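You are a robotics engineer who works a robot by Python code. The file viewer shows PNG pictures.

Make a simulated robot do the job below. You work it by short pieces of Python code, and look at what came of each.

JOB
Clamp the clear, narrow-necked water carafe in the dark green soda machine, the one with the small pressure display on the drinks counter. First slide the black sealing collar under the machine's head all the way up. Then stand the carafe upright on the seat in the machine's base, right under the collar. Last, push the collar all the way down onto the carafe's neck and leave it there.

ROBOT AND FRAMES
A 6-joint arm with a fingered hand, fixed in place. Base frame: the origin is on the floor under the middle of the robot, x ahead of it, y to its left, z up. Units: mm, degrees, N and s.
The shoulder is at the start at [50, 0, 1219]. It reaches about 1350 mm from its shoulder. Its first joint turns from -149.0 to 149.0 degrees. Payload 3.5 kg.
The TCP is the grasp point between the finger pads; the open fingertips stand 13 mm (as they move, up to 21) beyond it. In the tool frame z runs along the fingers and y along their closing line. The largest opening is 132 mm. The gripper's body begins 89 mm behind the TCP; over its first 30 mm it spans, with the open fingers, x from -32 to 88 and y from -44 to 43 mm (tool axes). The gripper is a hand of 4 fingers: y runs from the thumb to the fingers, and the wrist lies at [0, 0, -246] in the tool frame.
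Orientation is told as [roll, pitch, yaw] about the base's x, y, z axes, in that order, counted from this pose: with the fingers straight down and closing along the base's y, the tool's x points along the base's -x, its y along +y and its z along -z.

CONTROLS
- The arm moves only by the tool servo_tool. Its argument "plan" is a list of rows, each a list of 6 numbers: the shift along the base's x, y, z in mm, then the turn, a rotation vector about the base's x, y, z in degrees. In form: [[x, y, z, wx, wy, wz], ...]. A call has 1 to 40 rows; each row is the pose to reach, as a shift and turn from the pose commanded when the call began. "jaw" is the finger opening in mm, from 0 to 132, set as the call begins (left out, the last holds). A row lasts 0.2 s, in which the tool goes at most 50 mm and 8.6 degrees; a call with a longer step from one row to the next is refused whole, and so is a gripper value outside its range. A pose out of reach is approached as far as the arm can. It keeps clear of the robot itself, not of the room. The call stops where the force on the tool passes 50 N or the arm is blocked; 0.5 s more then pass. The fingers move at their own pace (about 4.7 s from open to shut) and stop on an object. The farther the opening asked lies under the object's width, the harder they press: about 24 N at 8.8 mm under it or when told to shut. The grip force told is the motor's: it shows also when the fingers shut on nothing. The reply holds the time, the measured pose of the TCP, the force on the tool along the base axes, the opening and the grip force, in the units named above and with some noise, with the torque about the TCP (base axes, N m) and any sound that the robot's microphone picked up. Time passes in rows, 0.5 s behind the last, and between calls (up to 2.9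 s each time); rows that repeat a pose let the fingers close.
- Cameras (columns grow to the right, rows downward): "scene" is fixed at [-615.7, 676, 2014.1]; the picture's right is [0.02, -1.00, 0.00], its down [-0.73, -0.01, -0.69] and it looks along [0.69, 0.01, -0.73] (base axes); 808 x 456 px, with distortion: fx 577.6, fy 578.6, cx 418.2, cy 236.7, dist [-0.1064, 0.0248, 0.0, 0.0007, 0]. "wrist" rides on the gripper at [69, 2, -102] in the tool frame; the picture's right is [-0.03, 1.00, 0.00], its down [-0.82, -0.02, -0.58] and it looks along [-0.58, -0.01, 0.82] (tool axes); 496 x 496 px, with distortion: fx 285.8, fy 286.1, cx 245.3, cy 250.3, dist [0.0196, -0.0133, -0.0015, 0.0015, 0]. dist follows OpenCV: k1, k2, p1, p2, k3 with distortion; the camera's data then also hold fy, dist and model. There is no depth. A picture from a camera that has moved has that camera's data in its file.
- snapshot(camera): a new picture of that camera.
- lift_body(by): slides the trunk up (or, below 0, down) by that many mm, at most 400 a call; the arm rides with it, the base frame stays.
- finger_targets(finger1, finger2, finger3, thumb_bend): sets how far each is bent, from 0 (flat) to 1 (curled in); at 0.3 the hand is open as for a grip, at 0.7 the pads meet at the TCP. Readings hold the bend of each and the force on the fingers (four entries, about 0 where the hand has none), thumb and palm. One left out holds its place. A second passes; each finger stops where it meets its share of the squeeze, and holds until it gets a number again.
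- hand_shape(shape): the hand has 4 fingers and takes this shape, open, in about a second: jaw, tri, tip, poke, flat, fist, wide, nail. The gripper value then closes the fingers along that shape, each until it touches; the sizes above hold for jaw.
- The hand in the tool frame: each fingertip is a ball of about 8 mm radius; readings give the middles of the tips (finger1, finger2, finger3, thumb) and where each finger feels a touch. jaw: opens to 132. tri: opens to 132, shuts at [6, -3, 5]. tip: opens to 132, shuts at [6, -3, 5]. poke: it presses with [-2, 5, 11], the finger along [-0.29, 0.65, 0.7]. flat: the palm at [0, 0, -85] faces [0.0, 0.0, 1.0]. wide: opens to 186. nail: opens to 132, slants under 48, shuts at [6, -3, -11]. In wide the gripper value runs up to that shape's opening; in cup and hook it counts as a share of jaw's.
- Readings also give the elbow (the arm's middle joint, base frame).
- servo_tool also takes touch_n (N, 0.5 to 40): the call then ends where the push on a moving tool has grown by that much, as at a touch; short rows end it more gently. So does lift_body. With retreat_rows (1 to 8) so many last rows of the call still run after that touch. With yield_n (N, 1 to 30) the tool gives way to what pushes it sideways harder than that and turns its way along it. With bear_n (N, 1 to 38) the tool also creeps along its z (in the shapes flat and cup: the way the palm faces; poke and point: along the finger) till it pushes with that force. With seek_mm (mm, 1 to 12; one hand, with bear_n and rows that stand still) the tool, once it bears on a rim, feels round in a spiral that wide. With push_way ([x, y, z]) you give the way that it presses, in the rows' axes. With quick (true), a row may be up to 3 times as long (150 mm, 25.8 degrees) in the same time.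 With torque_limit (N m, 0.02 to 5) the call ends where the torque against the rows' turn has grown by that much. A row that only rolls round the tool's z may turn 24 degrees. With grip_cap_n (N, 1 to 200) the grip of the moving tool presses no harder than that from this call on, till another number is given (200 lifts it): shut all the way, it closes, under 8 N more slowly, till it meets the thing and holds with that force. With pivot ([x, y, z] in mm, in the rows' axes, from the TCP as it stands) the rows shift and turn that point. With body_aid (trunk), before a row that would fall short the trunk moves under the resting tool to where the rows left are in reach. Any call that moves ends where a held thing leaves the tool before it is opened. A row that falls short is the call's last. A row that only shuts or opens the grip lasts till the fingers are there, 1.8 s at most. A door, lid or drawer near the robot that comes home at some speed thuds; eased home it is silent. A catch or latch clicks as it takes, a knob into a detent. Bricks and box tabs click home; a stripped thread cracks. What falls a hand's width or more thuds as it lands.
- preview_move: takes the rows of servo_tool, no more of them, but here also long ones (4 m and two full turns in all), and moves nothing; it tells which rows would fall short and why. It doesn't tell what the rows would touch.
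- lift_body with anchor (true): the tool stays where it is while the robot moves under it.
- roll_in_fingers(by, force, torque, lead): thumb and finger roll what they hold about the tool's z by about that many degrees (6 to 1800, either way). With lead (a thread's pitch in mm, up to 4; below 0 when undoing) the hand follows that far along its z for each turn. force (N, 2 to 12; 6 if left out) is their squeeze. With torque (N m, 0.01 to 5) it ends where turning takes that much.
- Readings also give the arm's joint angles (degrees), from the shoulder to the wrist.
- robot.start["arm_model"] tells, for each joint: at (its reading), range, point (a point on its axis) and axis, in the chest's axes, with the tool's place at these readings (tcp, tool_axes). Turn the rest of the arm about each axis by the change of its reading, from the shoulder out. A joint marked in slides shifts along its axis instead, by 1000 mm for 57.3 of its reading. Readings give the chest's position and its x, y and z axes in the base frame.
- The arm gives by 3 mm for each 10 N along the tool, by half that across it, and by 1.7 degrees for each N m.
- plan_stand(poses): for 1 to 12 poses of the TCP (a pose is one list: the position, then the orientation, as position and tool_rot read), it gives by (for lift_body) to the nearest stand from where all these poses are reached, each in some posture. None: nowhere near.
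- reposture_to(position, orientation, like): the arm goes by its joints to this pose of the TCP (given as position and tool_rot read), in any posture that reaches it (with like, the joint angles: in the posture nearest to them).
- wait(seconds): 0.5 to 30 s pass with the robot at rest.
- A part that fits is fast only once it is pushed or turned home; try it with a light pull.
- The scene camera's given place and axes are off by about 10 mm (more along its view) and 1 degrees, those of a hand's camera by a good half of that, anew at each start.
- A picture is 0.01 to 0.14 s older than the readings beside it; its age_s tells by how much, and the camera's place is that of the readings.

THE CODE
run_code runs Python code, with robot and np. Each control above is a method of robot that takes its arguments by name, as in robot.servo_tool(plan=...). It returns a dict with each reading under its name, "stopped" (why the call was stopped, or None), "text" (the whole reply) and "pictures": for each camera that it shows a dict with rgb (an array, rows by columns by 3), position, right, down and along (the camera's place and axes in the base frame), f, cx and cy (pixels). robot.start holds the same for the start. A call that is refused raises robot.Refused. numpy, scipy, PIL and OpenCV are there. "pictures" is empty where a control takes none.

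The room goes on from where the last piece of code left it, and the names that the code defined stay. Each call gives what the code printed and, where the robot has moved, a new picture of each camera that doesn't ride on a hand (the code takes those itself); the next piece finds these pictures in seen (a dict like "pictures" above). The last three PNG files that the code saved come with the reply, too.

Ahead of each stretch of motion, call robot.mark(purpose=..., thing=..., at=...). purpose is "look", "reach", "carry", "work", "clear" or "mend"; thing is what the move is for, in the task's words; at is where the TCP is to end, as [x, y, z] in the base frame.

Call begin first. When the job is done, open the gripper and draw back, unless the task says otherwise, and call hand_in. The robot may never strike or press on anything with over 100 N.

Request:
begin()

```text
The code runs in /workdir/runs/start0.
time_s: 0.0
position: [572.3, 216.9, 972.3]
tool_rot: [0.0, 0.0, 0.1]
wrist_force: [0.0, -0.6, 0.0]
ft_torque: [0.04, 0.01, -0.04]
opening: 131.5
grasp_force: 0.0
shape: jaw
bend: [0.3, 0.3, 0.3, 0.3]
finger forces: [0.0, 0.1, 0.0, 0.0, 0.0, 0.0]
fingertips: [[17.6, 74.5, 5.0], [-17.8, 73.5, 5.2], [-18.1, -73.3, 5.0], [18.1, -73.8, 4.8]]
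joint angles: [-22.7, 0.0, 2.4, 2.4, 0.0, -90.0, -67.3]
elbow: [479.9, 176.6, 1219.8]
trunk travel left (down, up): [-884.0, 86.0]
chest position: [0.1, 0.8, 1218.6]
chest axes: [[1.0, 0.0, 0.0], [0.0, 1.0, 0.0], [0.0, 0.0, 1.0]]
at 0 s; pictures: scene
```

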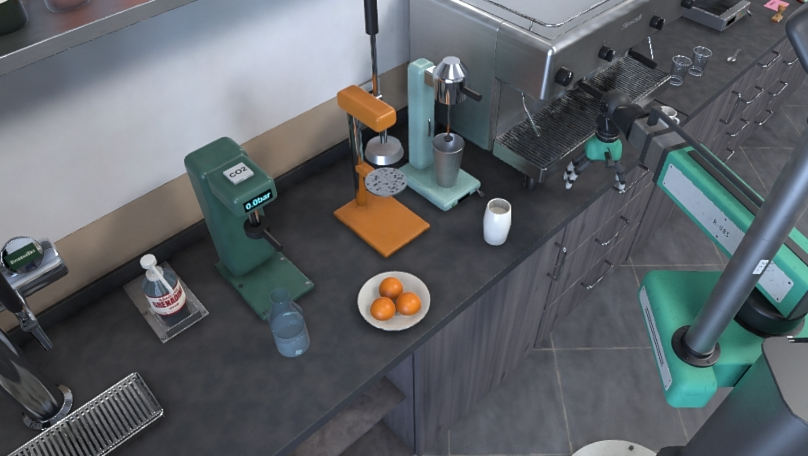

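```python
import json, cv2
from PIL import Image
s=robot.start
for k,v in s.items():
    if k not in('pictures',): print(k, v)
p=s['pictures']['scene']
print({k:v for k,v in p.items() if k!='rgb'})
im=Image.fromarray(p['rgb'])
im.crop((150,110,370,380)).resize((880,1080),Image.LANCZOS).save('a.png')
w=robot.snapshot(camera='wrist')
pw=w['pictures']['wrist']
print({k:v for k,v in pw.items() if k!='rgb'})
Image.fromarray(pw['rgb']).save('w.png')
im.resize((1616,912),Image.LANCZOS).save('s.png')
```

```text
stopped None
text time_s: 0.0
position: [572.3, 216.9, 972.3]
tool_rot: [0.0, 0.0, 0.1]
wrist_force: [0.0, -0.6, 0.0]
ft_torque: [0.04, 0.01, -0.04]
opening: 131.5
grasp_force: 0.0
shape: jaw
bend: [0.3, 0.3, 0.3, 0.3]
finger forces: [0.0, 0.1, 0.0, 0.0, 0.0, 0.0]
fingertips: [[17.6, 74.5, 5.0], [-17.8, 73.5, 5.2], [-18.1, -73.3, 5.0], [18.1, -73.8, 4.8]]
joint angles: [-22.7, 0.0, 2.4, 2.4, 0.0, -90.0, -67.3]
elbow: [479.9, 176.6, 1219.8]
trunk travel left (down, up): [-884.0, 86.0]
chest position: [0.1, 0.8, 1218.6]
chest axes: [[1.0, 0.0, 0.0], [0.0, 1.0, 0.0], [0.0, 0.0, 1.0]]
time_s 0.0
position [572.3, 216.9, 972.3]
tool_rot [0.0, 0.0, 0.1]
wrist_force [0.0, -0.6, 0.0]
ft_torque [0.04, 0.01, -0.04]
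opening 131.5
grasp_force 0.0
shape jaw
bend [0.3, 0.3, 0.3, 0.3]
finger forces [0.0, 0.1, 0.0, 0.0, 0.0, 0.0]
fingertips [[17.6, 74.5, 5.0], [-17.8, 73.5, 5.2], [-18.1, -73.3, 5.0], [18.1, -73.8, 4.8]]
joint angles [-22.7, 0.0, 2.4, 2.4, 0.0, -90.0, -67.3]
elbow [479.9, 176.6, 1219.8]
trunk travel left (down, up) [-884.0, 86.0]
chest position [0.1, 0.8, 1218.6]
chest axes [[1.0, 0.0, 0.0], [0.0, 1.0, 0.0], [0.0, 0.0, 1.0]]
arm_model {'at': [-22.66, 0.01, 2.44, 2.44, -0.01, -90.0, -67.34], 'range': [[-147.0, 147.0], [0.0, 0.0], [0.0, 18.0], [0.0, 18.0], [-164.0, 164.0], [-115.0, 115.0], [-172.0, 172.0]], 'point': [[50.0, 0.0, -110.0], [50.0, 0.0, 0.0], [421.6, 155.1, 0.0], [479.4, 179.3, 0.0], [479.4, 179.3, 0.0], [571.7, 217.8, 0.0], [571.7, 217.8, -65.0]], 'axis': [[0.0, 0.0, -1.0], [0.0, 0.0, 0.0], [0.9228, 0.3853, 0.0], [0.9228, 0.3853, 0.0], [0.9228, 0.3853, 0.0], [0.3853, -0.9228, 0.0001], [0.0, -0.0001, -1.0]], 'slides': [False, False, True, True, False, False, False], 'tcp': [571.7, 217.8, -246.3], 'tool_axes': [[-1.0, 0.0, 0.0], [0.0, 1.0, -0.0001], [0.0, -0.0001, -1.0]]}
{'position': array([-615.7,  676. , 2014.1]), 'right': array([ 0.0171, -0.9999,  0.    ]), 'down': array([-0.7276, -0.0125, -0.6859]), 'along': array([ 0.6858,  0.0117, -0.7277]), 'f': 577.6, 'cx': 418.2, 'cy': 236.7, 'fy': 578.6, 'dist': array([-0.1064,  0.0248,  0.    ,  0.0007,  0.    ]), 'model': 'radial', 'age_s': 0.055}
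{'position': array([ 503.1,  219.1, 1073.4]), 'right': array([ 2.400e-02,  9.997e-01, -1.000e-04]), 'down': array([ 0.8162, -0.0195,  0.5775]), 'along': array([ 0.5773, -0.014 , -0.8164]), 'f': 285.8, 'cx': 245.3, 'cy': 250.3, 'fy': 286.1, 'dist': array([ 0.0196, -0.0133, -0.0015,  0.0015,  0.    ]), 'model': 'radial', 'age_s': 0.035}
at 0 s; pictures: a.png, w.png, s.png
```

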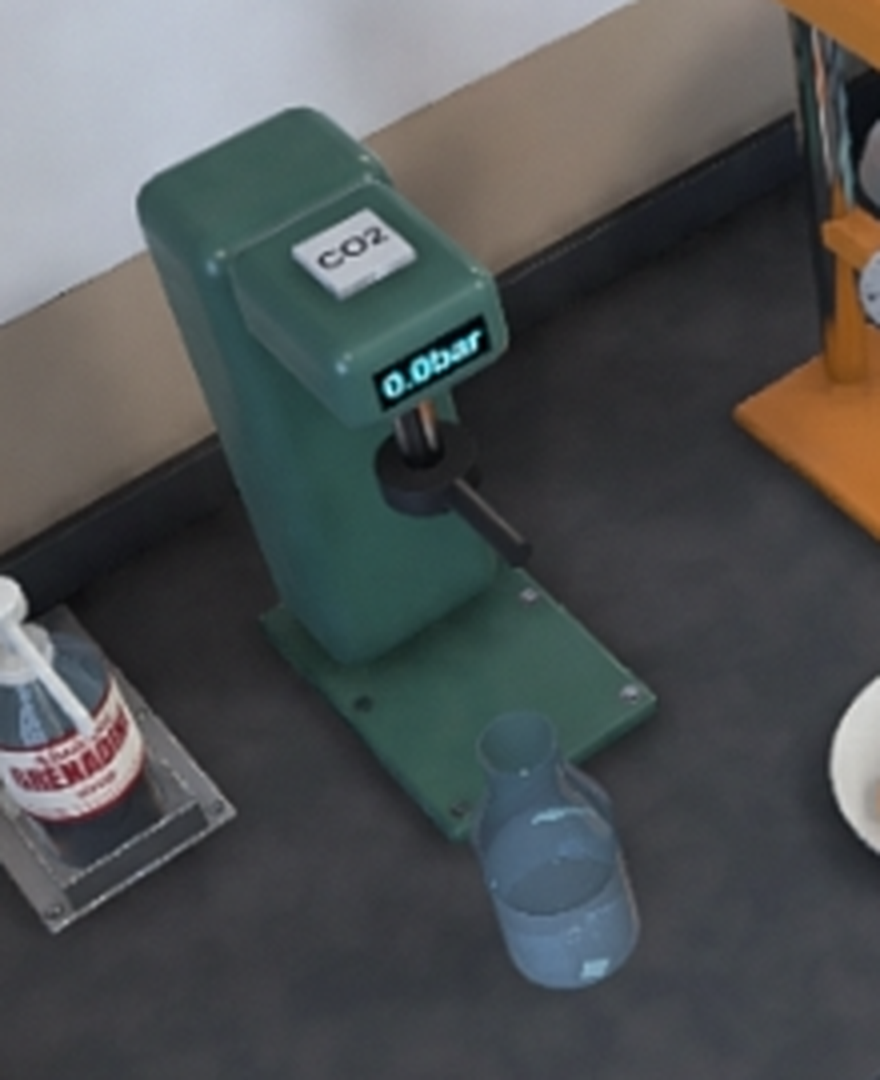

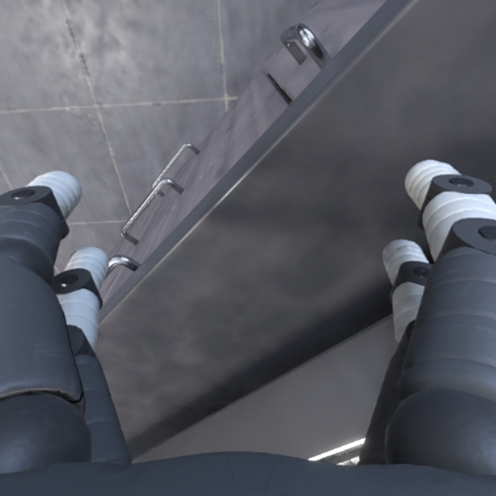

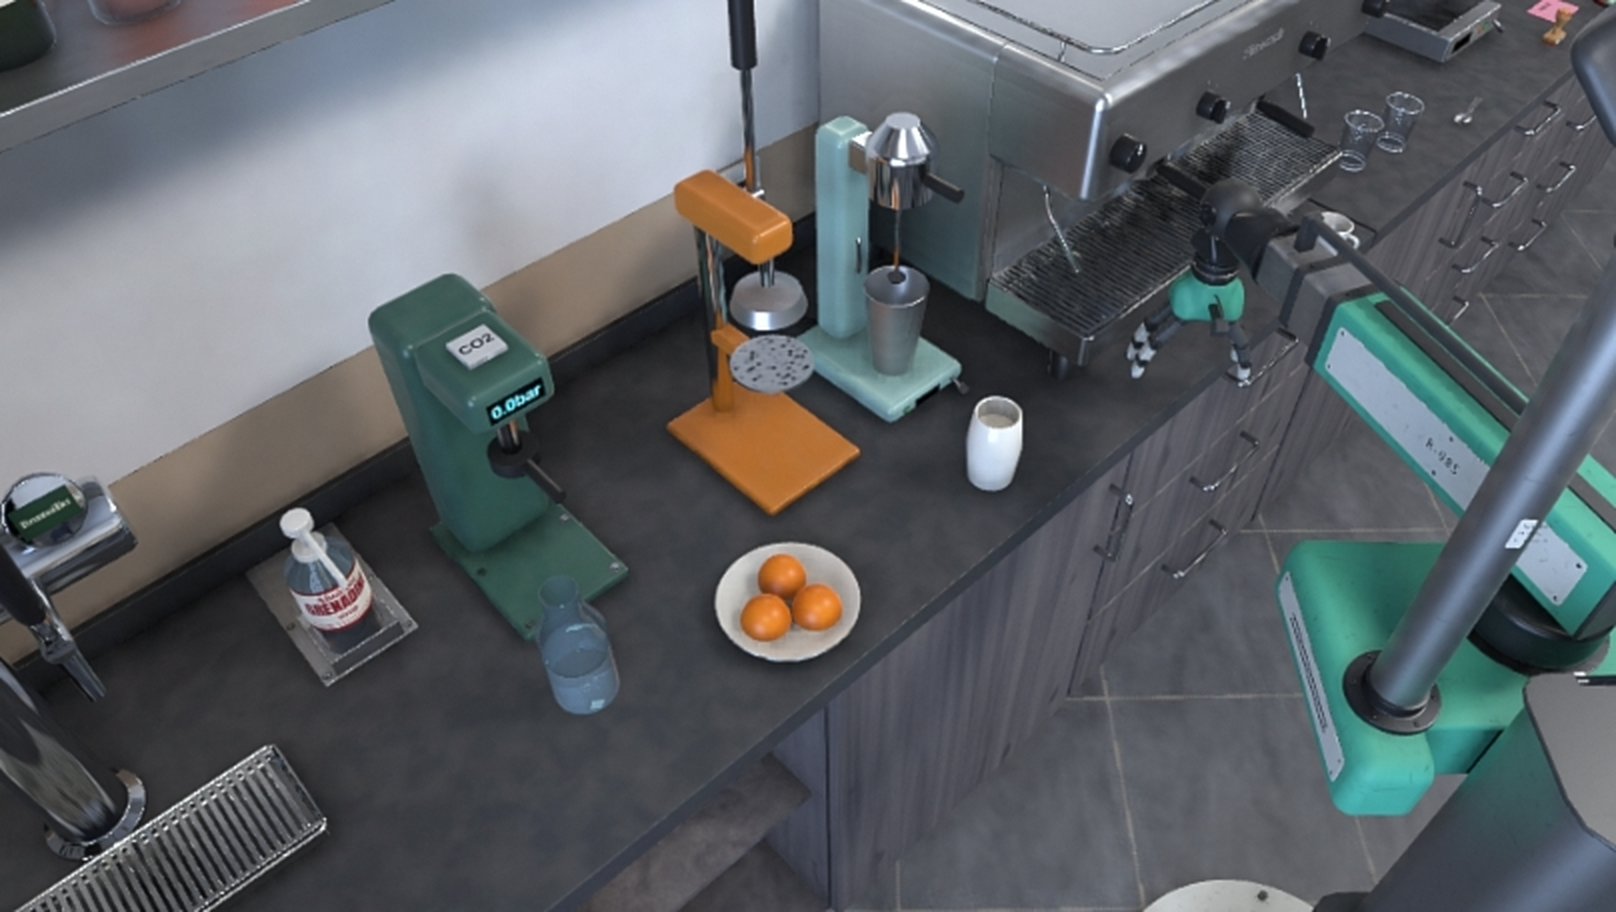

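```python
from scipy.spatial.transform import Rotation as Rot
def K(p): return np.array([[p['f'],0,p['cx']],[0,p.get('fy',p['f']),p['cy']],[0,0,1.]])
def Rc(p): return np.array([p['right'],p['down'],p['along']],float).T
def ray(p,u,v):
    n=cv2.undistortPointsIter(np.array([[[u,v]]],float),K(p),np.array(p['dist'],float),None,None,(3,100,1e-9))[0,0]
    d=Rc(p)@np.array([n[0],n[1],1.]); return d/np.linalg.norm(d)
def onz(p,u,v,z):
    d=ray(p,u,v); o=np.array(p['position'],float); return o+d*(z-o[2])/d[2]
def proj(p,X):
    X=np.atleast_2d(np.array(X,float)); c=(X-p['position'])@Rc(p)
    return cv2.projectPoints(c,np.zeros(3),np.zeros(3),K(p),np.array(p['dist'],float))[0][:,0]
def tri(obs):
    A=np.zeros((3,3));b=np.zeros(3)
    for p,u,v in obs:
        d=ray(p,u,v);M=np.eye(3)-np.outer(d,d);A+=M;b+=M@p['position']
    X=np.linalg.solve(A,b)
    return X,[np.round(proj(p,X)[0]-[u,v],1) for p,u,v in obs]
def crop(p,box,sc,name,grid=10,pts=None):
    from PIL import ImageDraw
    x0,y0,x1,y1=box
    im=Image.fromarray(p['rgb']).crop(box).resize((int((x1-x0)*sc),int((y1-y0)*sc)),Image.BICUBIC)
    d=ImageDraw.Draw(im)
    if grid:
        for x in range((x0//grid+1)*grid,x1,grid):
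            X=(x-x0+.5)*sc; d.line([X,0,X,8],fill='yellow'); 
            d.text((X-8,10),str(x),fill='yellow')
            for y in range((y0//grid+1)*grid,y1,grid):
                Y=(y-y0+.5)*sc; d.point([(X,Y),(X+1,Y),(X,Y+1),(X-1,Y),(X,Y-1)],fill='yellow')
        for y in range((y0//grid+1)*grid,y1,grid):
            Y=(y-y0+.5)*sc; d.line([0,Y,8,Y],fill='yellow'); d.text((10,Y-5),str(y),fill='yellow')
    if pts is not None:
        for u,v in pts:
            X=(u-x0+.5)*sc;Y=(v-y0+.5)*sc; d.ellipse([X-1.5,Y-1.5,X+1.5,Y+1.5],fill='red')
    im.save(name)
np.set_printoptions(precision=1,suppress=True)
S0=p;W0=pw
# average several scene shots
ims=[robot.snapshot(camera='scene')['pictures']['scene']['rgb'].astype(float) for i in range(8)]
S0=dict(p);S0['rgb']=np.clip(255*(np.mean(ims,0)/255)**0.7,0,255).astype(np.uint8)
crop(S0,(175,130,325,260),7,'a.png')
crop(S0,(200,230,330,365),7,'b.png')
tips=np.array(s['fingertips']); Rt=np.diag([-1,1,-1.])
crop(S0,(530,110,690,290),6,'c.png',pts=proj(S0,np.array(s['position'])+tips@Rt.T))
```

```text
at 0 s; pictures: a.png, b.png, c.png
```

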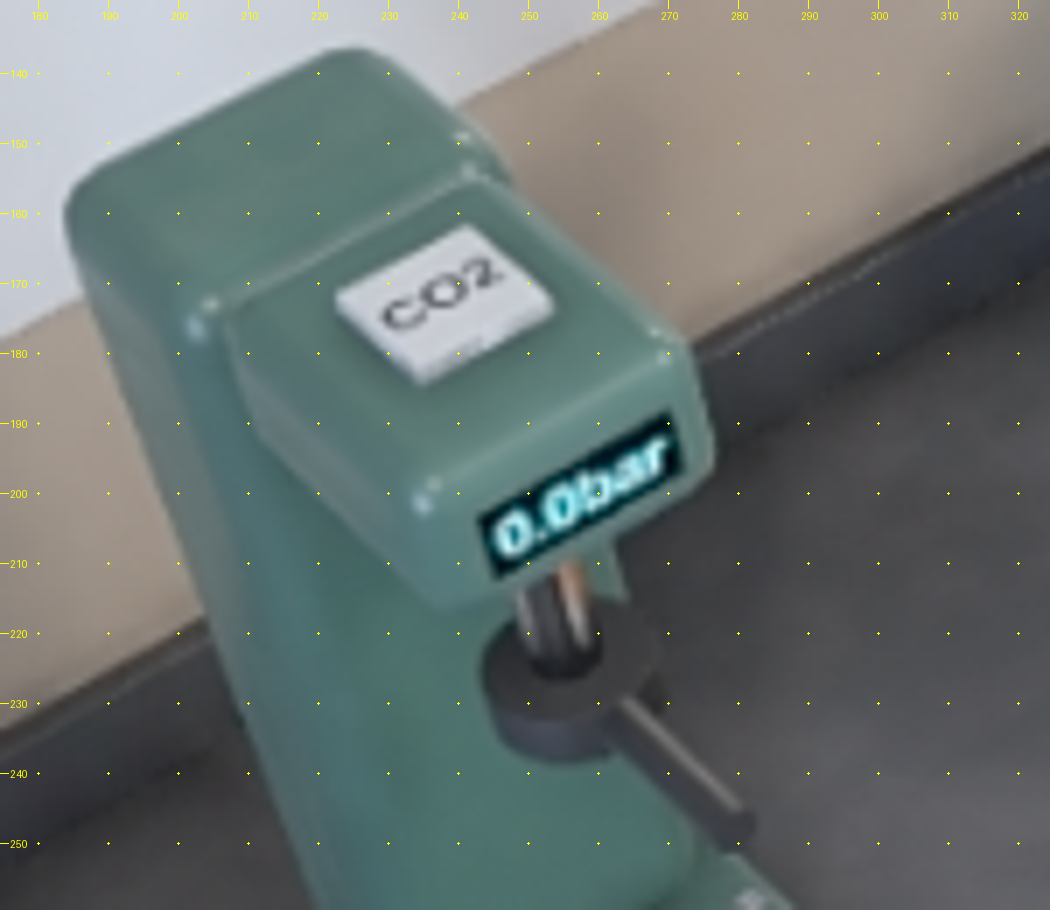

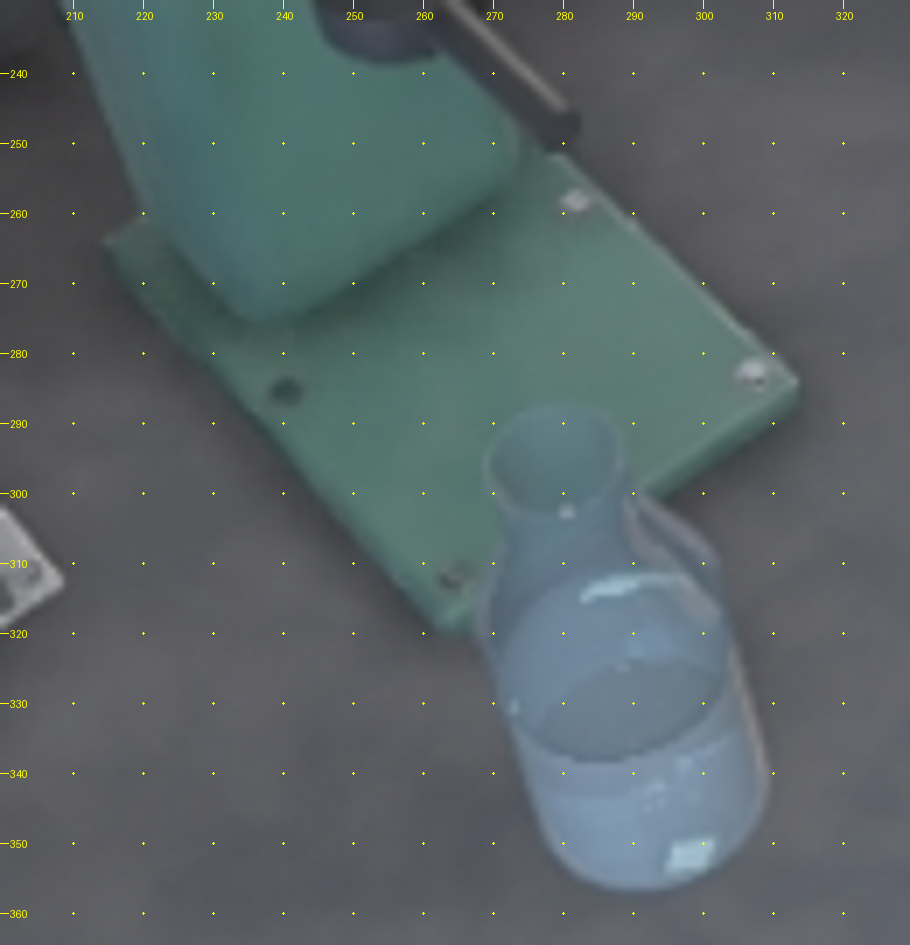

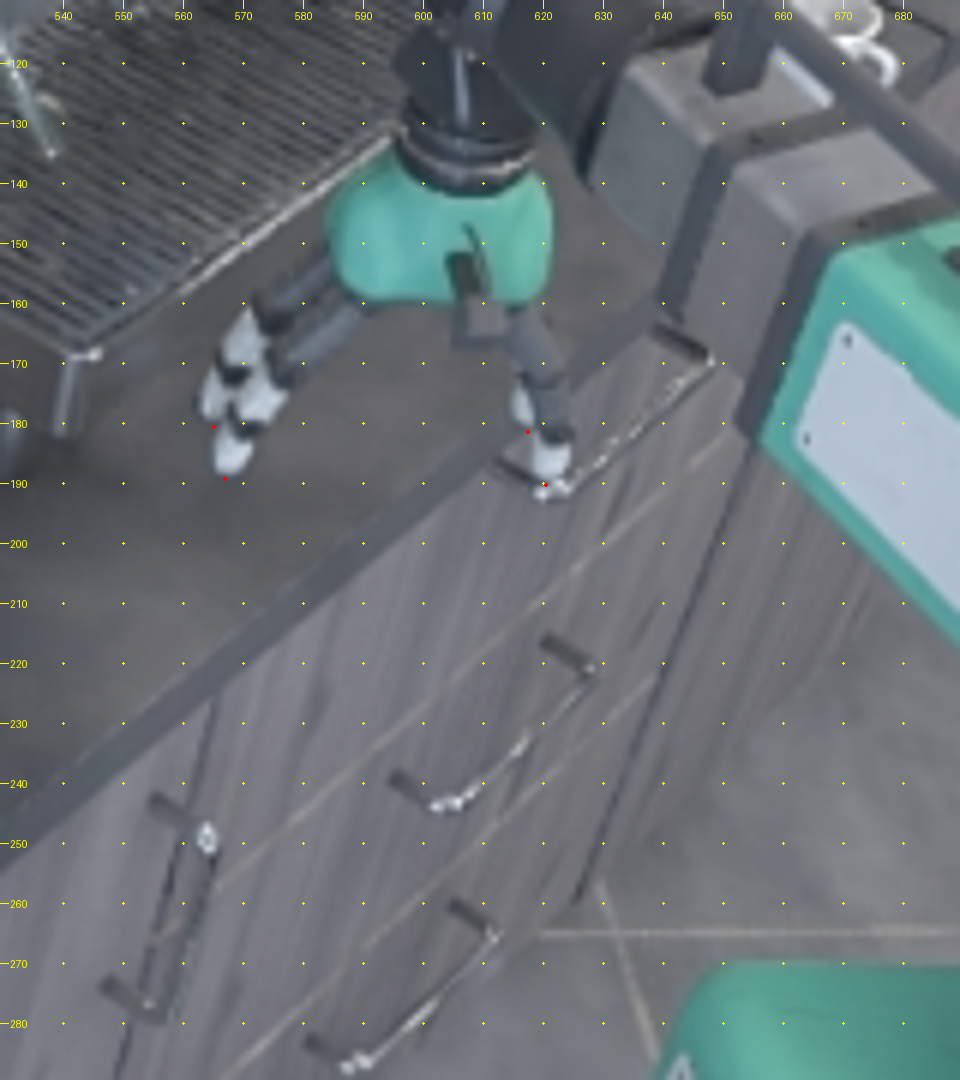

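```python
def rotcam(p,rv):
    q=dict(p);R=Rc(p)@Rot.from_rotvec(np.radians(rv)).as_matrix()
    q['right'],q['down'],q['along']=R.T;return q
S=rotcam(S0,[-0.34,0,0])
print(proj(S,np.array(s['position'])+tips@Rt.T))
crop(W0,(80,0,440,340),3,'w.png',grid=20)
for z in (800,850,880,900,920):
    a=onz(S,530,246.5,z);b=onz(S,610,183,z);c=onz(S,300,432,z)
    d=(b-c)[:2];d/=np.linalg.norm(d);n=np.array([-d[1],d[0]])
    print(z,a,b,c,np.degrees(np.arctan2(d[1],d[0])),[round((onz(W0,u,v,z)-a)[:2]@n,1) for u,v in((415,0),(230,192),(100,325))])
```

```text
[[567.  185.9]
 [565.3 177.3]
 [617.5 178.1]
 [620.6 186.9]]
800 [482.5 377.4 800. ] [758.8  88.3 800. ] [-79.2 947.  800. ] -45.69533063972424 [np.float64(-27.3), np.float64(-22.9), np.float64(-18.1)]
850 [437.2 389.7 850. ] [702.2 112.5 850. ] [-101.3  935.8  850. ] -45.69533063972424 [np.float64(-16.1), np.float64(-12.4), np.float64(-8.6)]
880 [410.1 397.1 880. ] [668.3 127.  880. ] [-114.6  929.1  880. ] -45.695330639724254 [np.float64(-9.3), np.float64(-6.2), np.float64(-2.8)]
900 [392. 402. 900.] [645.6 136.7 900. ] [-123.4  924.7  900. ] -45.69533063972425 [np.float64(-4.8), np.float64(-2.0), np.float64(1.0)]
920 [373.9 406.9 920. ] [623.  146.4 920. ] [-132.3  920.2  920. ] -45.69533063972425 [np.float64(-0.3), np.float64(2.2), np.float64(4.8)]
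at 0 s; pictures: w.png
```

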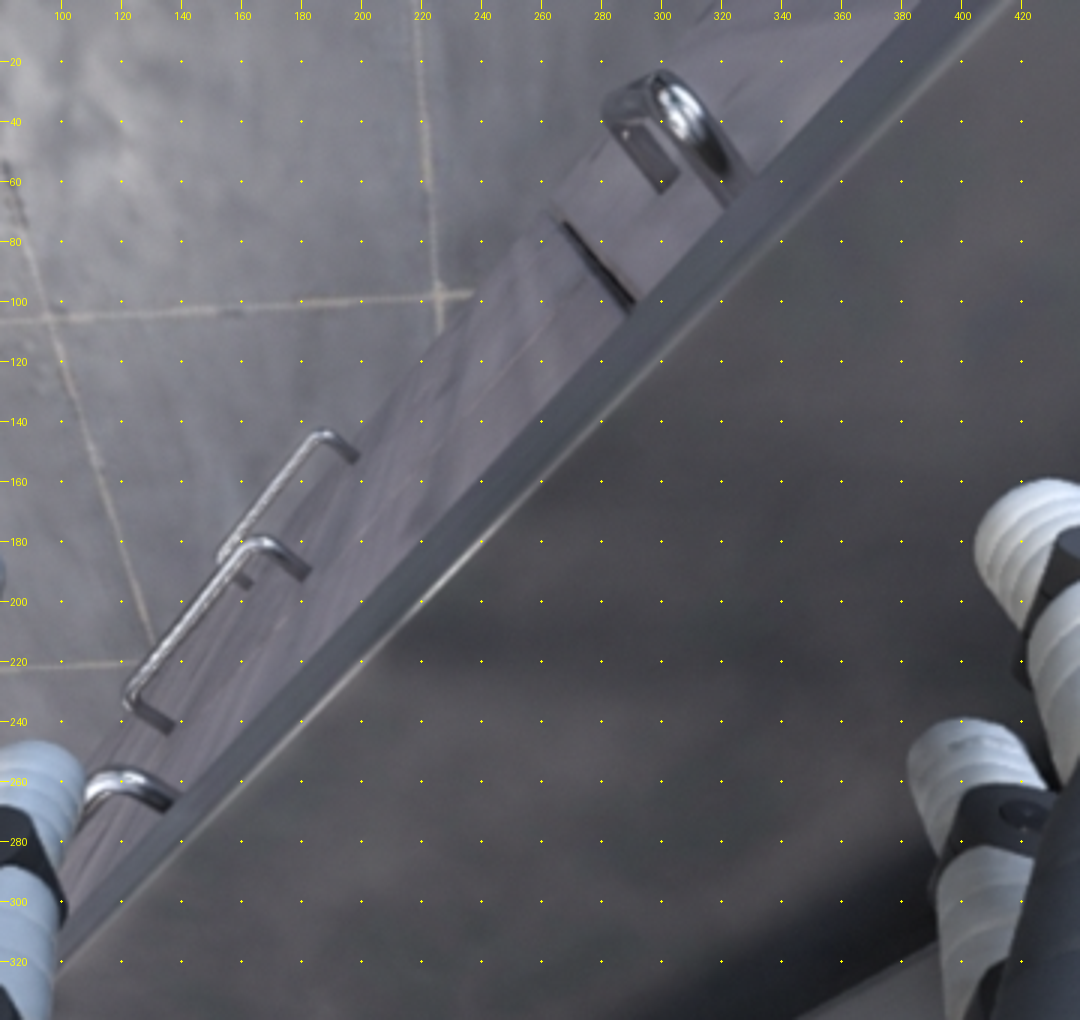

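```python
for zc in (870,900):
    print('zc',zc)
    sc=[onz(S,u,v,zc+12) for u,v in((240.3,285.3),(281.7,258.2),(307,282.5),(264.5,311.7))]
    print(np.array(sc)); c=np.mean(sc,0); print('centre',c)
    f=(sc[2]+sc[3]-sc[0]-sc[1])/2; l=(sc[1]+sc[2]-sc[0]-sc[3])/2
    print('front',f,np.degrees(np.arctan2(f[1],f[0])),'lat',l,np.degrees(np.arctan2(l[1],l[0])))
    f/=np.linalg.norm(f); l=np.cross([0,0,1],f)
    def onplane(p,u,v,c,n):
        d=ray(p,u,v);o=p['position'];return o+d*((c-o)@n)/(d@n)
    for nm,u,v in(('collar top',255.3,223.5),('handle end',279.5,248),('handle root',263.5,232),('display',257.5,200.5),('CO2',238,172),('col top',215,156),('base front',288,301)):
        X=onplane(S,u,v,c,l);print(nm,X,round((X-c)@f,1))
    b=onz(S,293,342,zc);print('carafe base',b, np.linalg.norm(onz(S,276.5,345,zc)-onz(S,309.5,339,zc)))
    for h in (140,160,180,200,220):print(h,proj(S,b+[0,0,h]))
    print('bowl',onz(S,394,301,zc+40),'cup',onz(S,495,236,zc),'press',onz(S,386,256,zc),'gren',onz(S,172,315,zc),'tap',onz(S,48,406,zc),'tray',onz(S,163,412,zc),onz(S,137,375,zc))
```

```text
zc 870
[[ 264.5 1137.8  882. ]
 [ 356.1 1048.3  882. ]
 [ 277.3  970.   882. ]
 [ 185.6 1060.4  882. ]]
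centre [ 270.9 1054.1  882. ]
front [-78.9 -77.9   0. ] -135.36561984521848 lat [ 91.6 -89.9   0. ] -44.47013119371866
collar top [ 272.7 1055.9 1096.7] -2.5
handle end [ 205.5  989.5 1091.1] 92.0
handle root [ 249.5 1033.  1094. ] 30.0
display [ 239.1 1022.7 1199.6] 44.7
CO2 [ 282.  1065.1 1239.8] -15.6
col top [ 356.9 1139.1 1221.1] -120.9
base front [ 228.5 1012.2  869. ] 59.6
carafe base [109.8 980.5 870. ] 77.28789385604213
140 [[282.5 306.4]]
160 [[280.8 300.8]]
180 [[279.1 295.1]]
200 [[277.4 289.3]]
220 [[275.6 283.3]]
bowl [203.6 747.4 910. ] cup [455.9 485.8 870. ] press [379.2 777.6 870. ] gren [ 177.6 1293.3  870. ] tap [ -76.5 1507.   870. ] tray [ -76.9 1237.6  870. ] [  10.1 1326.2  870. ]
zc 900
[[ 241.2 1125.6  912. ]
 [ 330.4 1038.4  912. ]
 [ 253.6  962.2  912. ]
 [ 164.4 1050.2  912. ]]
centre [ 247.4 1044.1  912. ]
front [-76.8 -75.8   0. ] -135.36561984521853 lat [ 89.2 -87.5   0. ] -44.4701311937186
collar top [ 249.1 1045.8 1121.1] -2.4
handle end [ 183.7  981.2 1115.6] 89.5
handle root [ 226.6 1023.5 1118.4] 29.2
display [ 216.5 1013.5 1221.2] 43.5
CO2 [ 258.2 1054.7 1260.3] -15.2
col top [ 331.2 1126.8 1242.1] -117.7
base front [ 206.1 1003.3  899.4] 58.1
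carafe base [ 90.8 972.5 900. ] 75.26129057339094
140 [[282.1 305.4]]
160 [[280.4 299.6]]
180 [[278.7 293.7]]
200 [[276.9 287.7]]
220 [[275.1 281.4]]
bowl [181.4 745.4 940. ] cup [427.8 490.8 900. ] press [353.1 774.9 900. ] gren [ 156.8 1277.2  900. ] tap [ -90.7 1485.2  900. ] tray [ -91.  1222.9  900. ] [  -6.3 1309.1  900. ]
at 0 s; pictures: none, as the robot has not moved
```

```python
R0=np.diag([-1,1,-1.])
def Rof(r): return Rot.from_euler('xyz',r['tool_rot'],degrees=True).as_matrix()@R0
def RT(head,pitch,roll=0):
    h,pp=np.radians([head,pitch])
    z=np.array([np.cos(h)*np.cos(pp),np.sin(h)*np.cos(pp),-np.sin(pp)])
    x=np.array([np.cos(h)*np.sin(pp),np.sin(h)*np.sin(pp),np.cos(pp)])
    return np.array([x,np.cross(z,x),z]).T@Rot.from_euler('z',roll,degrees=True).as_matrix()
def eul(R): return Rot.from_matrix(R@R0.T).as_euler('xyz',degrees=True)
def rows(poses,P0,Rr0):
    return [[float(v) for v in list(P-P0)+list(np.degrees(Rot.from_matrix(R@Rr0.T).as_rotvec()))] for P,R in poses]
for dz in (20,60,-60,-150):
    print(dz,robot.preview_move(plan=[[0,0,dz,0,0,0]])['text'])
P0=np.array(s['position']);Rs=Rof(s)
print(np.round(RT(22.7,90,-157.3),2))
print(robot.plan_stand(poses=[[195,992,1075]+list(eul(RT(70,25))),[195,992,1140]+list(eul(RT(70,25)))])['text'])
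print(robot.plan_stand(poses=[[91,972,965]+list(eul(RT(60,20)))])['text'])
```

```text
20 would fall short: row 1 (row 1: the arm can't take that pose from this posture; short by 20.0 mm and 0.0 degrees; no clear posture reaches the last pose from here; with body_aid the robot looks for a place from which the rows are in reach)
fingertips at the last pose, as now bent (base frame): [[554.0, 292.0, 988.0], [590.0, 292.0, 988.0], [590.0, 144.0, 988.0], [554.0, 144.0, 988.0]]
60 would fall short: row 1 (row 1: the arm can't take that pose from this posture; short by 61.0 mm and 0.0 degrees; no clear posture reaches the last pose from here; with body_aid the robot looks for a place from which the rows are in reach)
fingertips at the last pose, as now bent (base frame): [[554.0, 292.0, 1028.0], [590.0, 292.0, 1028.0], [590.0, 144.0, 1028.0], [554.0, 144.0, 1028.0]]
-60 would fall short: row 1 (row 1: the arm can't take that pose from this posture; short by 59.0 mm and 0.0 degrees; no clear posture reaches the last pose from here; with body_aid the robot looks for a place from which the rows are in reach)
fingertips at the last pose, as now bent (base frame): [[554.0, 292.0, 908.0], [590.0, 292.0, 908.0], [590.0, 144.0, 908.0], [554.0, 144.0, 908.0]]
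-150 would fall short: row 1 (row 1: the arm can't take that pose from this posture; short by 149.0 mm and 0.0 degrees; the last pose is in reach with the trunk moved by -150.0 mm; with body_aid the robot looks for a place from which the rows are in reach)
fingertips at the last pose, as now bent (base frame): [[554.0, 292.0, 818.0], [590.0, 292.0, 818.0], [590.0, 144.0, 818.0], [554.0, 144.0, 818.0]]
[[-1. -0.  0.]
 [-0.  1.  0.]
 [-0.  0. -1.]]
by: None
by: None
at 0 s; pictures: scene
```

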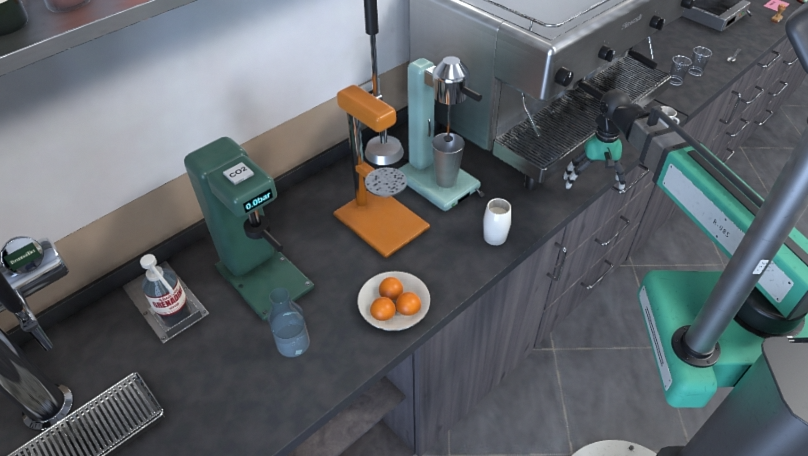

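```python
def onplane(p,u,v,c,n):
    d=ray(p,u,v);o=p['position'];return o+d*((c-o)@n)/(d@n)
cup=onz(S,495,236,900);print('cup',cup,[ (h,proj(S,cup+[0,0,h])[0]) for h in (90,110,130)])
esp=onz(S,540,181,900);print('esp foot',esp,'edge',onplane(S,551,48,esp,l),onplane(S,544,97,esp,l))
mix=onz(S,462,199,900);print('mixer',mix,onplane(S,480,97,mix,l))
prs=onz(S,408,242,900);print('press',prs,onplane(S,386,122,prs,l),onplane(S,398,192,prs,l))
def sm(t): t=np.clip(t,0,1); return t*t*(3-2*t)
def pose_from_wrist(Wp,R): return np.array(Wp)+246.3*R[:,2],R
def handpts(op):
    h=op/2+16
    return np.array([[x,y,z] for x in(-30,0,30) for y,z in((h,18),(-h,18),(0,18),(max(h,46),-40),(-max(h,46),-40),(46,-89),(-46,-89),(46,-138),(-46,-138))]+[[88,0,-89],[88,0,-120]])
def cyl_d(Q,c,r,top):
    dr=np.hypot(Q[:,0]-c[0],Q[:,1]-c[1])-r;dz=Q[:,2]-top
    return np.min(np.where((dr<0)&(dz<0),np.maximum(dr,dz),np.hypot(np.maximum(dr,0),np.maximum(dz,0))))
P0=np.array([571.7,217.8,972.3]);Rs=R0.copy()
Wa=np.array([571.7,217.8,1218.6]);Wb=np.array([140,560,1218.6])
N=26;poses=[]
for i in range(1,N+1):
    t=i/N;u=sm(t)
    Wp=Wa+(Wb-Wa)*u
    pit=90-72*sm((t-.38)/.62)
    head=22.7+(76-22.7)*sm(t/.8)
    xh=180+(76-180)*sm(t/.85)
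    P,R=pose_from_wrist(Wp,RT(head,pit,-(xh-head)))
    Q=P+handpts(max(0,132-132*i*.2/4.7))@R.T
    pr=poses[-1] if poses else (P0,Rs)
    print(i,P,round(np.hypot(Wp[0]-50,Wp[1])),'step',round(np.linalg.norm(P-pr[0])),round(np.degrees(Rot.from_matrix(R@pr[1].T).magnitude()),1),'cup',round(cyl_d(Q,cup,38,1025)))
    poses.append((P,R))
plan=rows(poses,P0,Rs)
print(robot.preview_move(plan=plan)['text'])
```

```text
cup [427.8 490.8 900. ] [(90, array([498.5, 211.7])), (110, array([499.3, 206. ])), (130, array([500.1, 200.2]))]
esp foot [649.2 342.8 900. ] edge [ 678.9  372.1 1308.6] [ 675.7  368.9 1168.9]
mixer [568.4 573.2 900. ] [ 545.5  550.6 1251. ]
press [402.5 720.  900. ] [ 449.5  766.5 1245.7] [ 426.   743.2 1054.9]
1 [569.8 219.3 972.3] 564 step 2 0.6 cup 185
2 [564.4 223.6 972.3] 561 step 7 1.8 cup 181
3 [555.8 230.4 972.3] 556 step 11 2.8 cup 174
4 [544.2 239.6 972.3] 549 step 15 3.8 cup 164
5 [529.9 250.9 972.3] 542 step 18 4.6 cup 151
6 [513.3 264.1 972.3] 533 step 21 5.3 cup 136
7 [494.7 278.9 972.3] 525 step 24 5.9 cup 119
8 [474.2 295.1 972.3] 517 step 26 6.3 cup 101
9 [452.3 312.4 972.3] 509 step 28 6.7 cup 82
10 [429.3 330.8 972.3] 503 step 29 6.9 cup 64
11 [407.9 353.1 972.3] 499 step 31 7.1 cup 44
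12 [389.  381.3 972.7] 496 step 34 7.4 cup 21
13 [371.4 414.8 974.2] 495 step 38 7.8 cup 1
14 [354.  453.  977.4] 496 step 42 8.2 cup 1
15 [336.2 494.5 983.3] 499 step 46 8.5 cup 8
16 [317.6 537.7 992.3] 504 step 48 8.7 cup 30
17 [ 298.5  581.1 1004.7] 510 step 49 8.6 cup 62
18 [ 279.3  622.8 1020.4] 518 step 49 8.4 cup 100
19 [ 260.9  661.3 1038.6] 526 step 46 7.9 cup 138
20 [ 244.4  695.3 1058.6] 535 step 43 7.2 cup 170
21 [ 230.9  723.9 1079.2] 543 step 38 6.3 cup 199
22 [ 219.6  747.  1098.8] 551 step 32 5.4 cup 221
23 [ 210.1  764.8 1116.3] 558 step 27 4.5 cup 239
24 [ 202.9  777.3 1130.1] 563 step 20 3.5 cup 252
25 [ 198.3  784.8 1139.2] 566 step 13 2.3 cup 260
26 [ 196.7  787.3 1142.5] 567 step 4 0.8 cup 263
would fall short: row 15, 16 (row 15: joint 2, 3 at its end (1 is at the shoulder); short by 22.0 mm and 4.0 degrees; another posture of the arm reaches the last pose; with body_aid the robot looks for a place from which the rows are in reach)
fingertips at the last pose, as now bent (base frame): [[271.0, 779.0, 1158.0], [268.0, 769.0, 1124.0], [125.0, 804.0, 1124.0], [127.0, 815.0, 1158.0]]
at 0 s; pictures: scene
```

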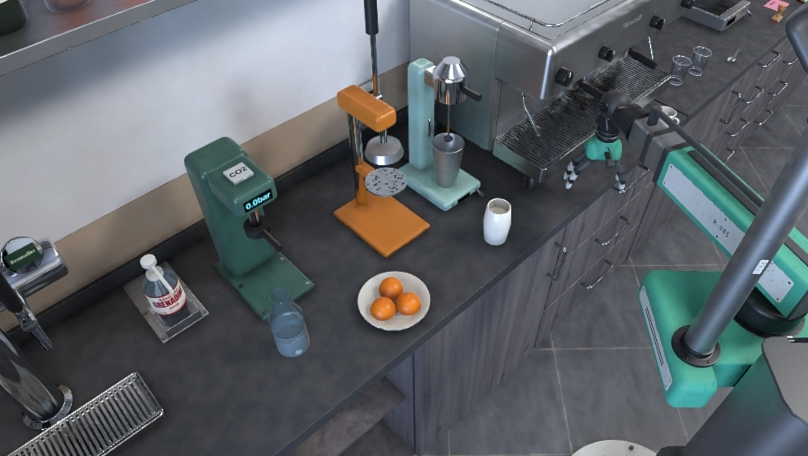

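```python
def Ryz(head,pit,xh): return RT(head,pit,-(xh-head))
N=26;poses=[]
for i in range(1,N+1):
    t=i/N;u=sm(t**1.35)
    a=np.radians(22.66+(81-22.66)*u);rr=565.3-25*np.sin(np.pi*sm(t))
    Wp=np.array([50+rr*np.cos(a),rr*np.sin(a),1218.6])
    pit=90-72*sm(t/.7)
    head=95+(76-95)*sm((t-.45)/.55)
    xh=180+(76-180)*sm(t)
    P,R=pose_from_wrist(Wp,Ryz(head,pit,xh))
    Q=P+handpts(max(0,132-132*i*.2/4.7))@R.T
    pr=poses[-1] if poses else (P0,Rs)
    print(i,P,round(rr),'step',round(np.linalg.norm(P-pr[0])),round(np.degrees(Rot.from_matrix(R@pr[1].T).magnitude()),1),'cup',round(cyl_d(Q,cup,38,1025)),'esp',round(cyl_d(Q,esp,30,1350)),'mix',round(cyl_d(Q,[545,550],20,1300)),'press',round(cyl_d(Q,[440,760],40,1300)))
    poses.append((P,R))
plan=rows(poses,P0,Rs)
print(robot.preview_move(plan=plan)['text'])
```

```text
1 [571.  220.6 972.3] 565 step 3 0.8 cup 184 esp 34 mix 230 press 431
2 [568.9 229.2 972.5] 564 step 9 2.2 cup 178 esp 31 mix 223 press 424
3 [565.1 243.5 973.3] 562 step 15 3.5 cup 166 esp 26 mix 210 press 411
4 [559.7 263.4 975.3] 560 step 21 4.6 cup 149 esp 23 mix 191 press 392
5 [552.4 288.3 978.9] 558 step 26 5.6 cup 129 esp 25 mix 168 press 368
6 [543.4 317.7 984.8] 555 step 31 6.4 cup 105 esp 32 mix 140 press 341
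7 [532.5 350.7 993.2] 552 step 36 7.1 cup 81 esp 40 mix 111 press 309
8 [ 519.9  386.5 1004.2] 549 step 39 7.6 cup 58 esp 47 mix 81 press 276
9 [ 505.5  423.9 1017.9] 546 step 42 7.9 cup 30 esp 61 mix 54 press 241
10 [ 489.3  462.1 1033.6] 544 step 44 8.1 cup 1 esp 81 mix 29 press 206
11 [ 471.4  500.1 1051. ] 542 step 45 8.2 cup -13 esp 105 mix 9 press 171
12 [ 451.7  537.2 1069.1] 541 step 46 8.1 cup -10 esp 133 mix 20 press 136
13 [ 431.5  573.  1087.1] 540 step 45 7.7 cup 35 esp 164 mix 36 press 104
14 [ 411.3  606.8 1104. ] 541 step 43 7.2 cup 63 esp 197 mix 57 press 74
15 [ 390.8  638.4 1118.8] 542 step 40 6.6 cup 97 esp 230 mix 77 press 50
16 [ 369.8  667.2 1130.7] 544 step 38 5.8 cup 126 esp 265 mix 101 press 36
17 [ 348.3  692.9 1138.8] 546 step 35 5.1 cup 147 esp 299 mix 127 press 35
18 [ 326.1  715.  1142.4] 549 step 32 4.5 cup 155 esp 333 mix 156 press 45
19 [ 303.4  733.5 1142.5] 552 step 29 4.0 cup 168 esp 365 mix 187 press 65
20 [ 280.8  749.1 1142.5] 555 step 27 3.7 cup 185 esp 396 mix 218 press 88
21 [ 259.   761.7 1142.5] 558 step 25 3.2 cup 203 esp 425 mix 248 press 106
22 [ 238.8  771.2 1142.5] 560 step 22 2.8 cup 222 esp 451 mix 274 press 124
23 [ 221.3  778.  1142.5] 562 step 19 2.3 cup 238 esp 472 mix 297 press 141
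24 [ 207.5  782.4 1142.5] 564 step 15 1.7 cup 252 esp 488 mix 315 press 155
25 [ 198.4  784.8 1142.5] 565 step 9 1.1 cup 261 esp 499 mix 326 press 164
26 [ 195.1  785.6 1142.5] 565 step 3 0.4 cup 264 esp 503 mix 331 press 168
every row is in reach
fingertips at the last pose, as now bent (base frame): [[269.0, 778.0, 1158.0], [267.0, 767.0, 1124.0], [123.0, 803.0, 1124.0], [126.0, 813.0, 1158.0]]
at 0 s; pictures: scene
```

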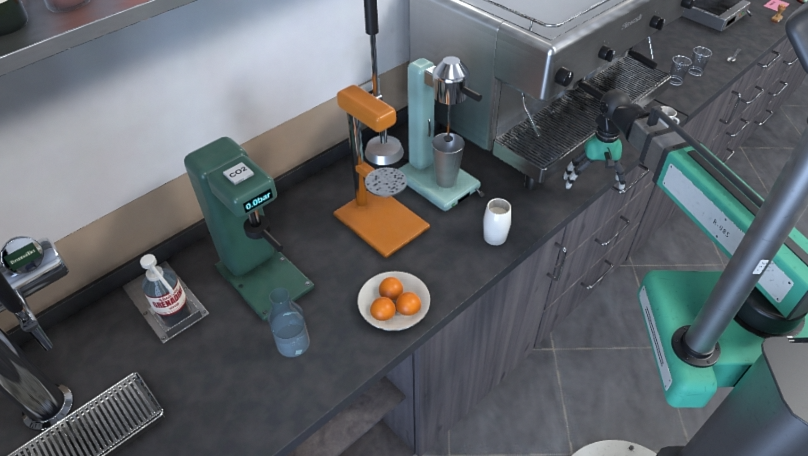

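```python
def mk(h0,t0,t1,th,dip,tx,N=26,verb=False):
    poses=[];cl=[];mx=0;ms=0;L=0
    for i in range(1,N+1):
        t=i/N;u=sm(t)
        a=np.radians(22.66+(81-22.66)*u);rr=565.3-dip*np.sin(np.pi*sm(t**.9))
        Wp=np.array([50+rr*np.cos(a),rr*np.sin(a),1218.6])
        pit=90-72*sm((t-t0)/(t1-t0))
        head=h0+(76-h0)*sm((t-th)/(1-th))
        xh=180+(76-180)*sm(t/tx)
        P,R=pose_from_wrist(Wp,Ryz(head,pit,xh))
        Q=P+handpts(max(0,132-132*i*.2/4.7))@R.T
        pr=poses[-1] if poses else (P0,Rs)
        st=np.linalg.norm(P-pr[0]);an=np.degrees(Rot.from_matrix(R@pr[1].T).magnitude());L+=st
        c=[cyl_d(Q,cup,38,1025),cyl_d(Q,[545,550],20,1300),cyl_d(Q,[440,760],40,1300),cyl_d(Q,[181,745],90,1000)]
        cl.append(c);mx=max(mx,an);ms=max(ms,st)
        if verb:print(i,P,round(rr),round(st),round(an,1),np.round(c))
        poses.append((P,R))
    return poses,np.min(cl,0),mx,ms,L
for args in [(110,.2,1,.4,50,.9),(120,.1,.95,.35,50,1),(100,.3,1,.4,50,.8),(120,.25,1,.3,50,.85),(130,.15,1,.25,50,.9)]:
    o=mk(*args,N=28);print(args,o[1:],robot.preview_move(plan=rows(o[0],P0,Rs))['text'][:100])
```

```text
(110, 0.2, 1, 0.4, 50, 0.9) (array([-14.3, 128.8, 134.1,  16. ]), np.float64(7.508444945870687), np.float64(44.11574444964334), np.float64(729.3985927793719)) would fall short: row 16, 17, 18 (row 16: the arm can't take that pose from this posture; short by 3
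(120, 0.1, 0.95, 0.35, 50, 1) (array([-21. , 122.2, 138.1,  28.1]), np.float64(6.998740768434736), np.float64(44.10698836358927), np.float64(722.953397889108)) would fall short: row 16 (row 16: the arm can't take that pose from this posture; short by 31.0 mm a
(100, 0.3, 1, 0.4, 50, 0.8) (array([-17.2, 131.9, 124.3,  13.9]), np.float64(7.882083719552844), np.float64(44.70440067049), np.float64(733.8205673980395)) would fall short: row 14, 16, 17, 18 (row 14: the arm can't take that pose from this posture; short 
(120, 0.25, 1, 0.3, 50, 0.85) (array([ -5.9, 139.7, 136.9,  13. ]), np.float64(7.738667098632402), np.float64(45.08130974337115), np.float64(734.929235734528)) would fall short: row 14, 16, 17, 18 (row 14: the arm can't take that pose from this posture; short 
(130, 0.15, 1, 0.25, 50, 0.9) (array([ -5.8, 138.9, 137.8,  22.6]), np.float64(7.406150089032847), np.float64(43.970975383005694), np.float64(730.8050808181789)) would fall short: row 16, 17 (row 16: the arm can't take that pose from this posture; short by 32.0
at 0 s; pictures: scene
```

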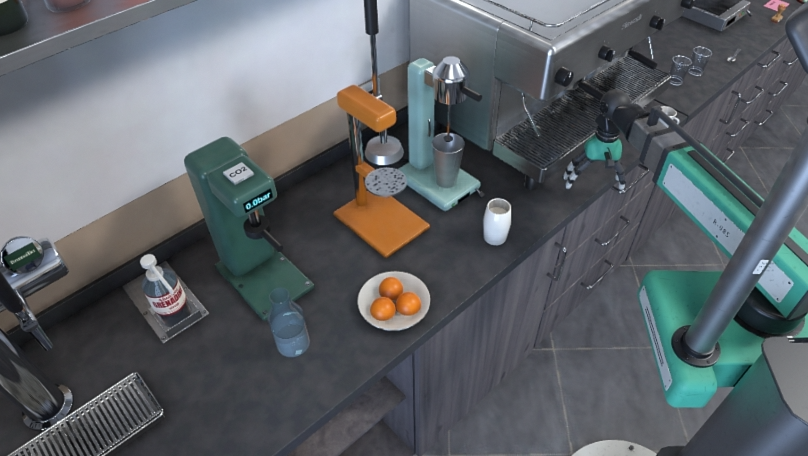

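```python
def mk(h0,t1,th,dip,tx,e,N=28,verb=False):
    poses=[];cl=[];mx=0;ms=0;L=0
    for i in range(1,N+1):
        t=i/N;u=sm(t**e)
        a=np.radians(22.66+(81-22.66)*u);rr=565.3-dip*np.sin(np.pi*sm(t**.9))
        Wp=np.array([50+rr*np.cos(a),rr*np.sin(a),1218.6])
        pit=90-72*sm(t/t1)
        head=h0+(76-h0)*sm((t-th)/(1-th))
        xh=head+(180-h0)*(1-sm(t/tx))
        P,R=pose_from_wrist(Wp,Ryz(head,pit,xh))
        Q=P+handpts(max(0,132-132*i*.2/4.7))@R.T
        pr=poses[-1] if poses else (P0,Rs)
        st=np.linalg.norm(P-pr[0]);an=np.degrees(Rot.from_matrix(R@pr[1].T).magnitude());L+=st
        c=[cyl_d(Q,cup,38,1025),cyl_d(Q,esp,30,1350),cyl_d(Q,[545,550],20,1300),cyl_d(Q,[440,760],40,1300),cyl_d(Q,[181,745],90,1000)]
        cl.append(c);mx=max(mx,an);ms=max(ms,st)
        if verb:print(i,P,round(rr),round(st),round(an,1),np.round(c))
        poses.append((P,R))
    return poses,np.min(cl,0),round(mx,1),round(ms),round(L)
for args in [(110,.55,.4,35,.8,1.4),(115,.6,.4,35,.8,1.5),(110,.6,.4,35,.8,1.6),(105,.55,.4,40,.85,1.5)]:
    o=mk(*args,N=30);print(args,o[1:],robot.preview_move(plan=rows(o[0],P0,Rs))['text'][:100])
```

```text
(110, 0.55, 0.4, 35, 0.8, 1.4) (array([ 12.2,  34.3,  55.6,  67.9, 107.9]), np.float64(7.7), 40, 733) every row is in reach
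fingertips at the last pose, as now bent (base frame): [[269.0, 778.0, 1158.0]
(115, 0.6, 0.4, 35, 0.8, 1.5) (array([ 15.5,  35.6,  77.2,  72.6, 108. ]), np.float64(7.1), 38, 732) every row is in reach
fingertips at the last pose, as now bent (base frame): [[269.0, 778.0, 1158.0]
(110, 0.6, 0.4, 35, 0.8, 1.6) (array([ 13.5,  34.8,  60.2,  54.4, 108.4]), np.float64(7.3), 36, 740) every row is in reach
fingertips at the last pose, as now bent (base frame): [[269.0, 778.0, 1158.0]
(105, 0.55, 0.4, 40, 0.85, 1.5) (array([ 10.5,  32.6,  43.1,  54. , 107.9]), np.float64(7.6), 38, 741) every row is in reach
fingertips at the last pose, as now bent (base frame): [[269.0, 778.0, 1158.0]
at 0 s; pictures: scene
```

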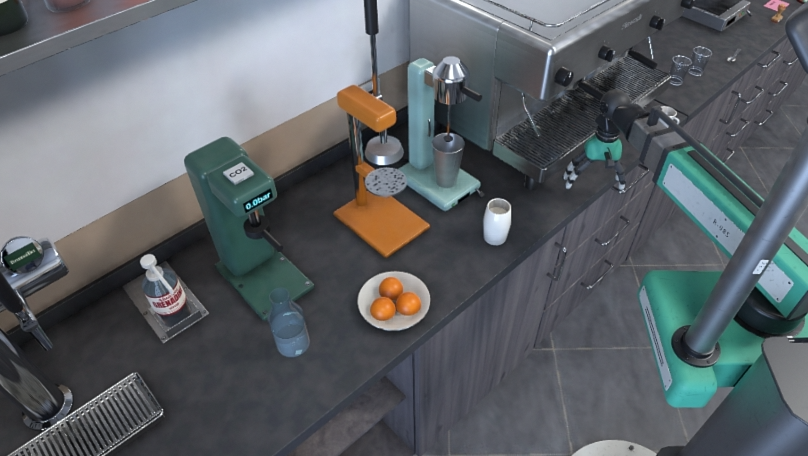

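```python
for args in [(125,.55,.4,35,.6,1.6),(130,.55,.35,35,.6,1.6),(125,.5,.35,30,.55,1.6),(120,.5,.35,35,.55,1.7),(135,.6,.35,35,.6,1.5)]:
    o=mk(*args,N=32);print(args,o[1:],robot.preview_move(plan=rows(o[0],P0,Rs))['text'][:100])
o=mk(130,.55,.35,35,.6,1.6,N=32,verb=True)
```

```text
(125, 0.55, 0.4, 35, 0.6, 1.6) (array([ 25.4,  35.9, 110.7,  83.6, 108.4]), np.float64(7.5), 35, 743) every row is in reach
fingertips at the last pose, as now bent (base frame): [[269.0, 778.0, 1158.0]
(130, 0.55, 0.35, 35, 0.6, 1.6) (array([ 24.6,  36.2, 111.2,  82. , 108.4]), np.float64(7.2), 35, 750) every row is in reach
fingertips at the last pose, as now bent (base frame): [[269.0, 778.0, 1158.0]
(125, 0.5, 0.35, 30, 0.55, 1.6) (array([ 32.8,  35.7,  98.8,  74.6, 108.4]), np.float64(8.2), 36, 751) every row is in reach
fingertips at the last pose, as now bent (base frame): [[269.0, 778.0, 1158.0]
(120, 0.5, 0.35, 35, 0.55, 1.7) (array([ 38.3,  35.4,  86.9,  60.1, 108.4]), np.float64(8.4), 35, 756) every row is in reach
fingertips at the last pose, as now bent (base frame): [[269.0, 778.0, 1158.0]
(135, 0.6, 0.35, 35, 0.6, 1.5) (array([ 14.2,  36.4, 122.4,  94.4, 108.4]), np.float64(6.6), 36, 743) every row is in reach
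fingertips at the last pose, as now bent (base frame): [[269.0, 778.0, 1158.0]
1 [569.2 219.8 972.3] 565 3 0.8 [184.  36. 231. 431. 482.]
2 [562.5 225.7 972.5] 563 9 2.2 [177.  39. 227. 426. 475.]
3 [552.  235.2 973.5] 561 14 3.5 [166.  42. 219. 417. 464.]
4 [538.4 248.1 975.7] 558 19 4.5 [151.  47. 209. 403. 448.]
5 [522.  263.9 979.8] 555 23 5.4 [132.  54. 197. 387. 428.]
6 [503.7 282.2 986.3] 552 27 6.2 [111.  65. 183. 369. 406.]
7 [484.  302.5 995.6] 548 30 6.7 [ 88.  69. 170. 349. 382.]
8 [ 463.6  324.1 1007.7] 545 32 7.1 [ 65.  74. 157. 329. 357.]
9 [ 443.1  346.5 1022.5] 541 34 7.2 [ 45.  81. 145. 310. 334.]
10 [ 423.2  369.2 1039.4] 538 35 7.2 [ 36.  91. 137. 291. 312.]
11 [ 404.1  391.8 1057.7] 535 35 7.1 [ 25. 102. 133. 272. 292.]
12 [ 386.7  414.7 1076.5] 533 34 6.8 [ 28. 115. 134. 255. 276.]
13 [ 372.4  438.8 1094.8] 531 33 6.5 [ 44. 128. 134. 236. 262.]
14 [ 361.1  464.3 1111.4] 531 32 6.1 [ 58. 143. 128. 217. 249.]
15 [ 352.4  490.9 1125.3] 530 31 5.5 [ 72. 159. 123. 196. 230.]
16 [ 345.7  518.4 1135.7] 531 30 4.8 [ 88. 176. 117. 175. 209.]
17 [ 340.4  546.3 1141.5] 532 29 4.2 [102. 195. 113. 153. 187.]
18 [ 335.6  574.1 1142.5] 534 28 3.9 [106. 215. 111. 133. 166.]
19 [ 330.4  602.1 1142.5] 536 28 3.7 [115. 236. 111. 114. 147.]
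20 [ 324.1  629.8 1142.5] 539 28 3.7 [121. 260. 117.  99. 131.]
21 [ 316.5  656.7 1142.5] 542 28 3.8 [131. 285. 128.  90. 120.]
22 [ 307.3  681.9 1142.5] 545 27 3.9 [138. 311. 145.  87. 113.]
23 [ 296.6  704.8 1142.5] 548 25 3.9 [148. 338. 166.  82. 109.]
24 [ 284.3  725.  1142.5] 551 24 3.8 [161. 365. 189.  84. 108.]
25 [ 270.7  742.1 1142.5] 554 22 3.6 [177. 391. 214.  92. 108.]
26 [ 256.4  756.  1142.5] 557 20 3.3 [194. 416. 238. 104. 108.]
27 [ 241.8  766.8 1142.5] 559 18 3.0 [211. 439. 262. 118. 108.]
28 [ 227.7  774.7 1142.5] 561 16 2.6 [228. 460. 284. 132. 108.]
29 [ 215.   780.  1142.5] 563 14 2.2 [242. 477. 302. 146. 108.]
30 [ 204.6  783.3 1142.5] 564 11 1.6 [253. 491. 317. 157. 108.]
31 [ 197.7  785.1 1142.5] 565 7 1.0 [261. 500. 327. 165. 108.]
32 [ 195.1  785.6 1142.5] 565 3 0.4 [264. 503. 331. 168. 108.]
at 0 s; pictures: scene
```

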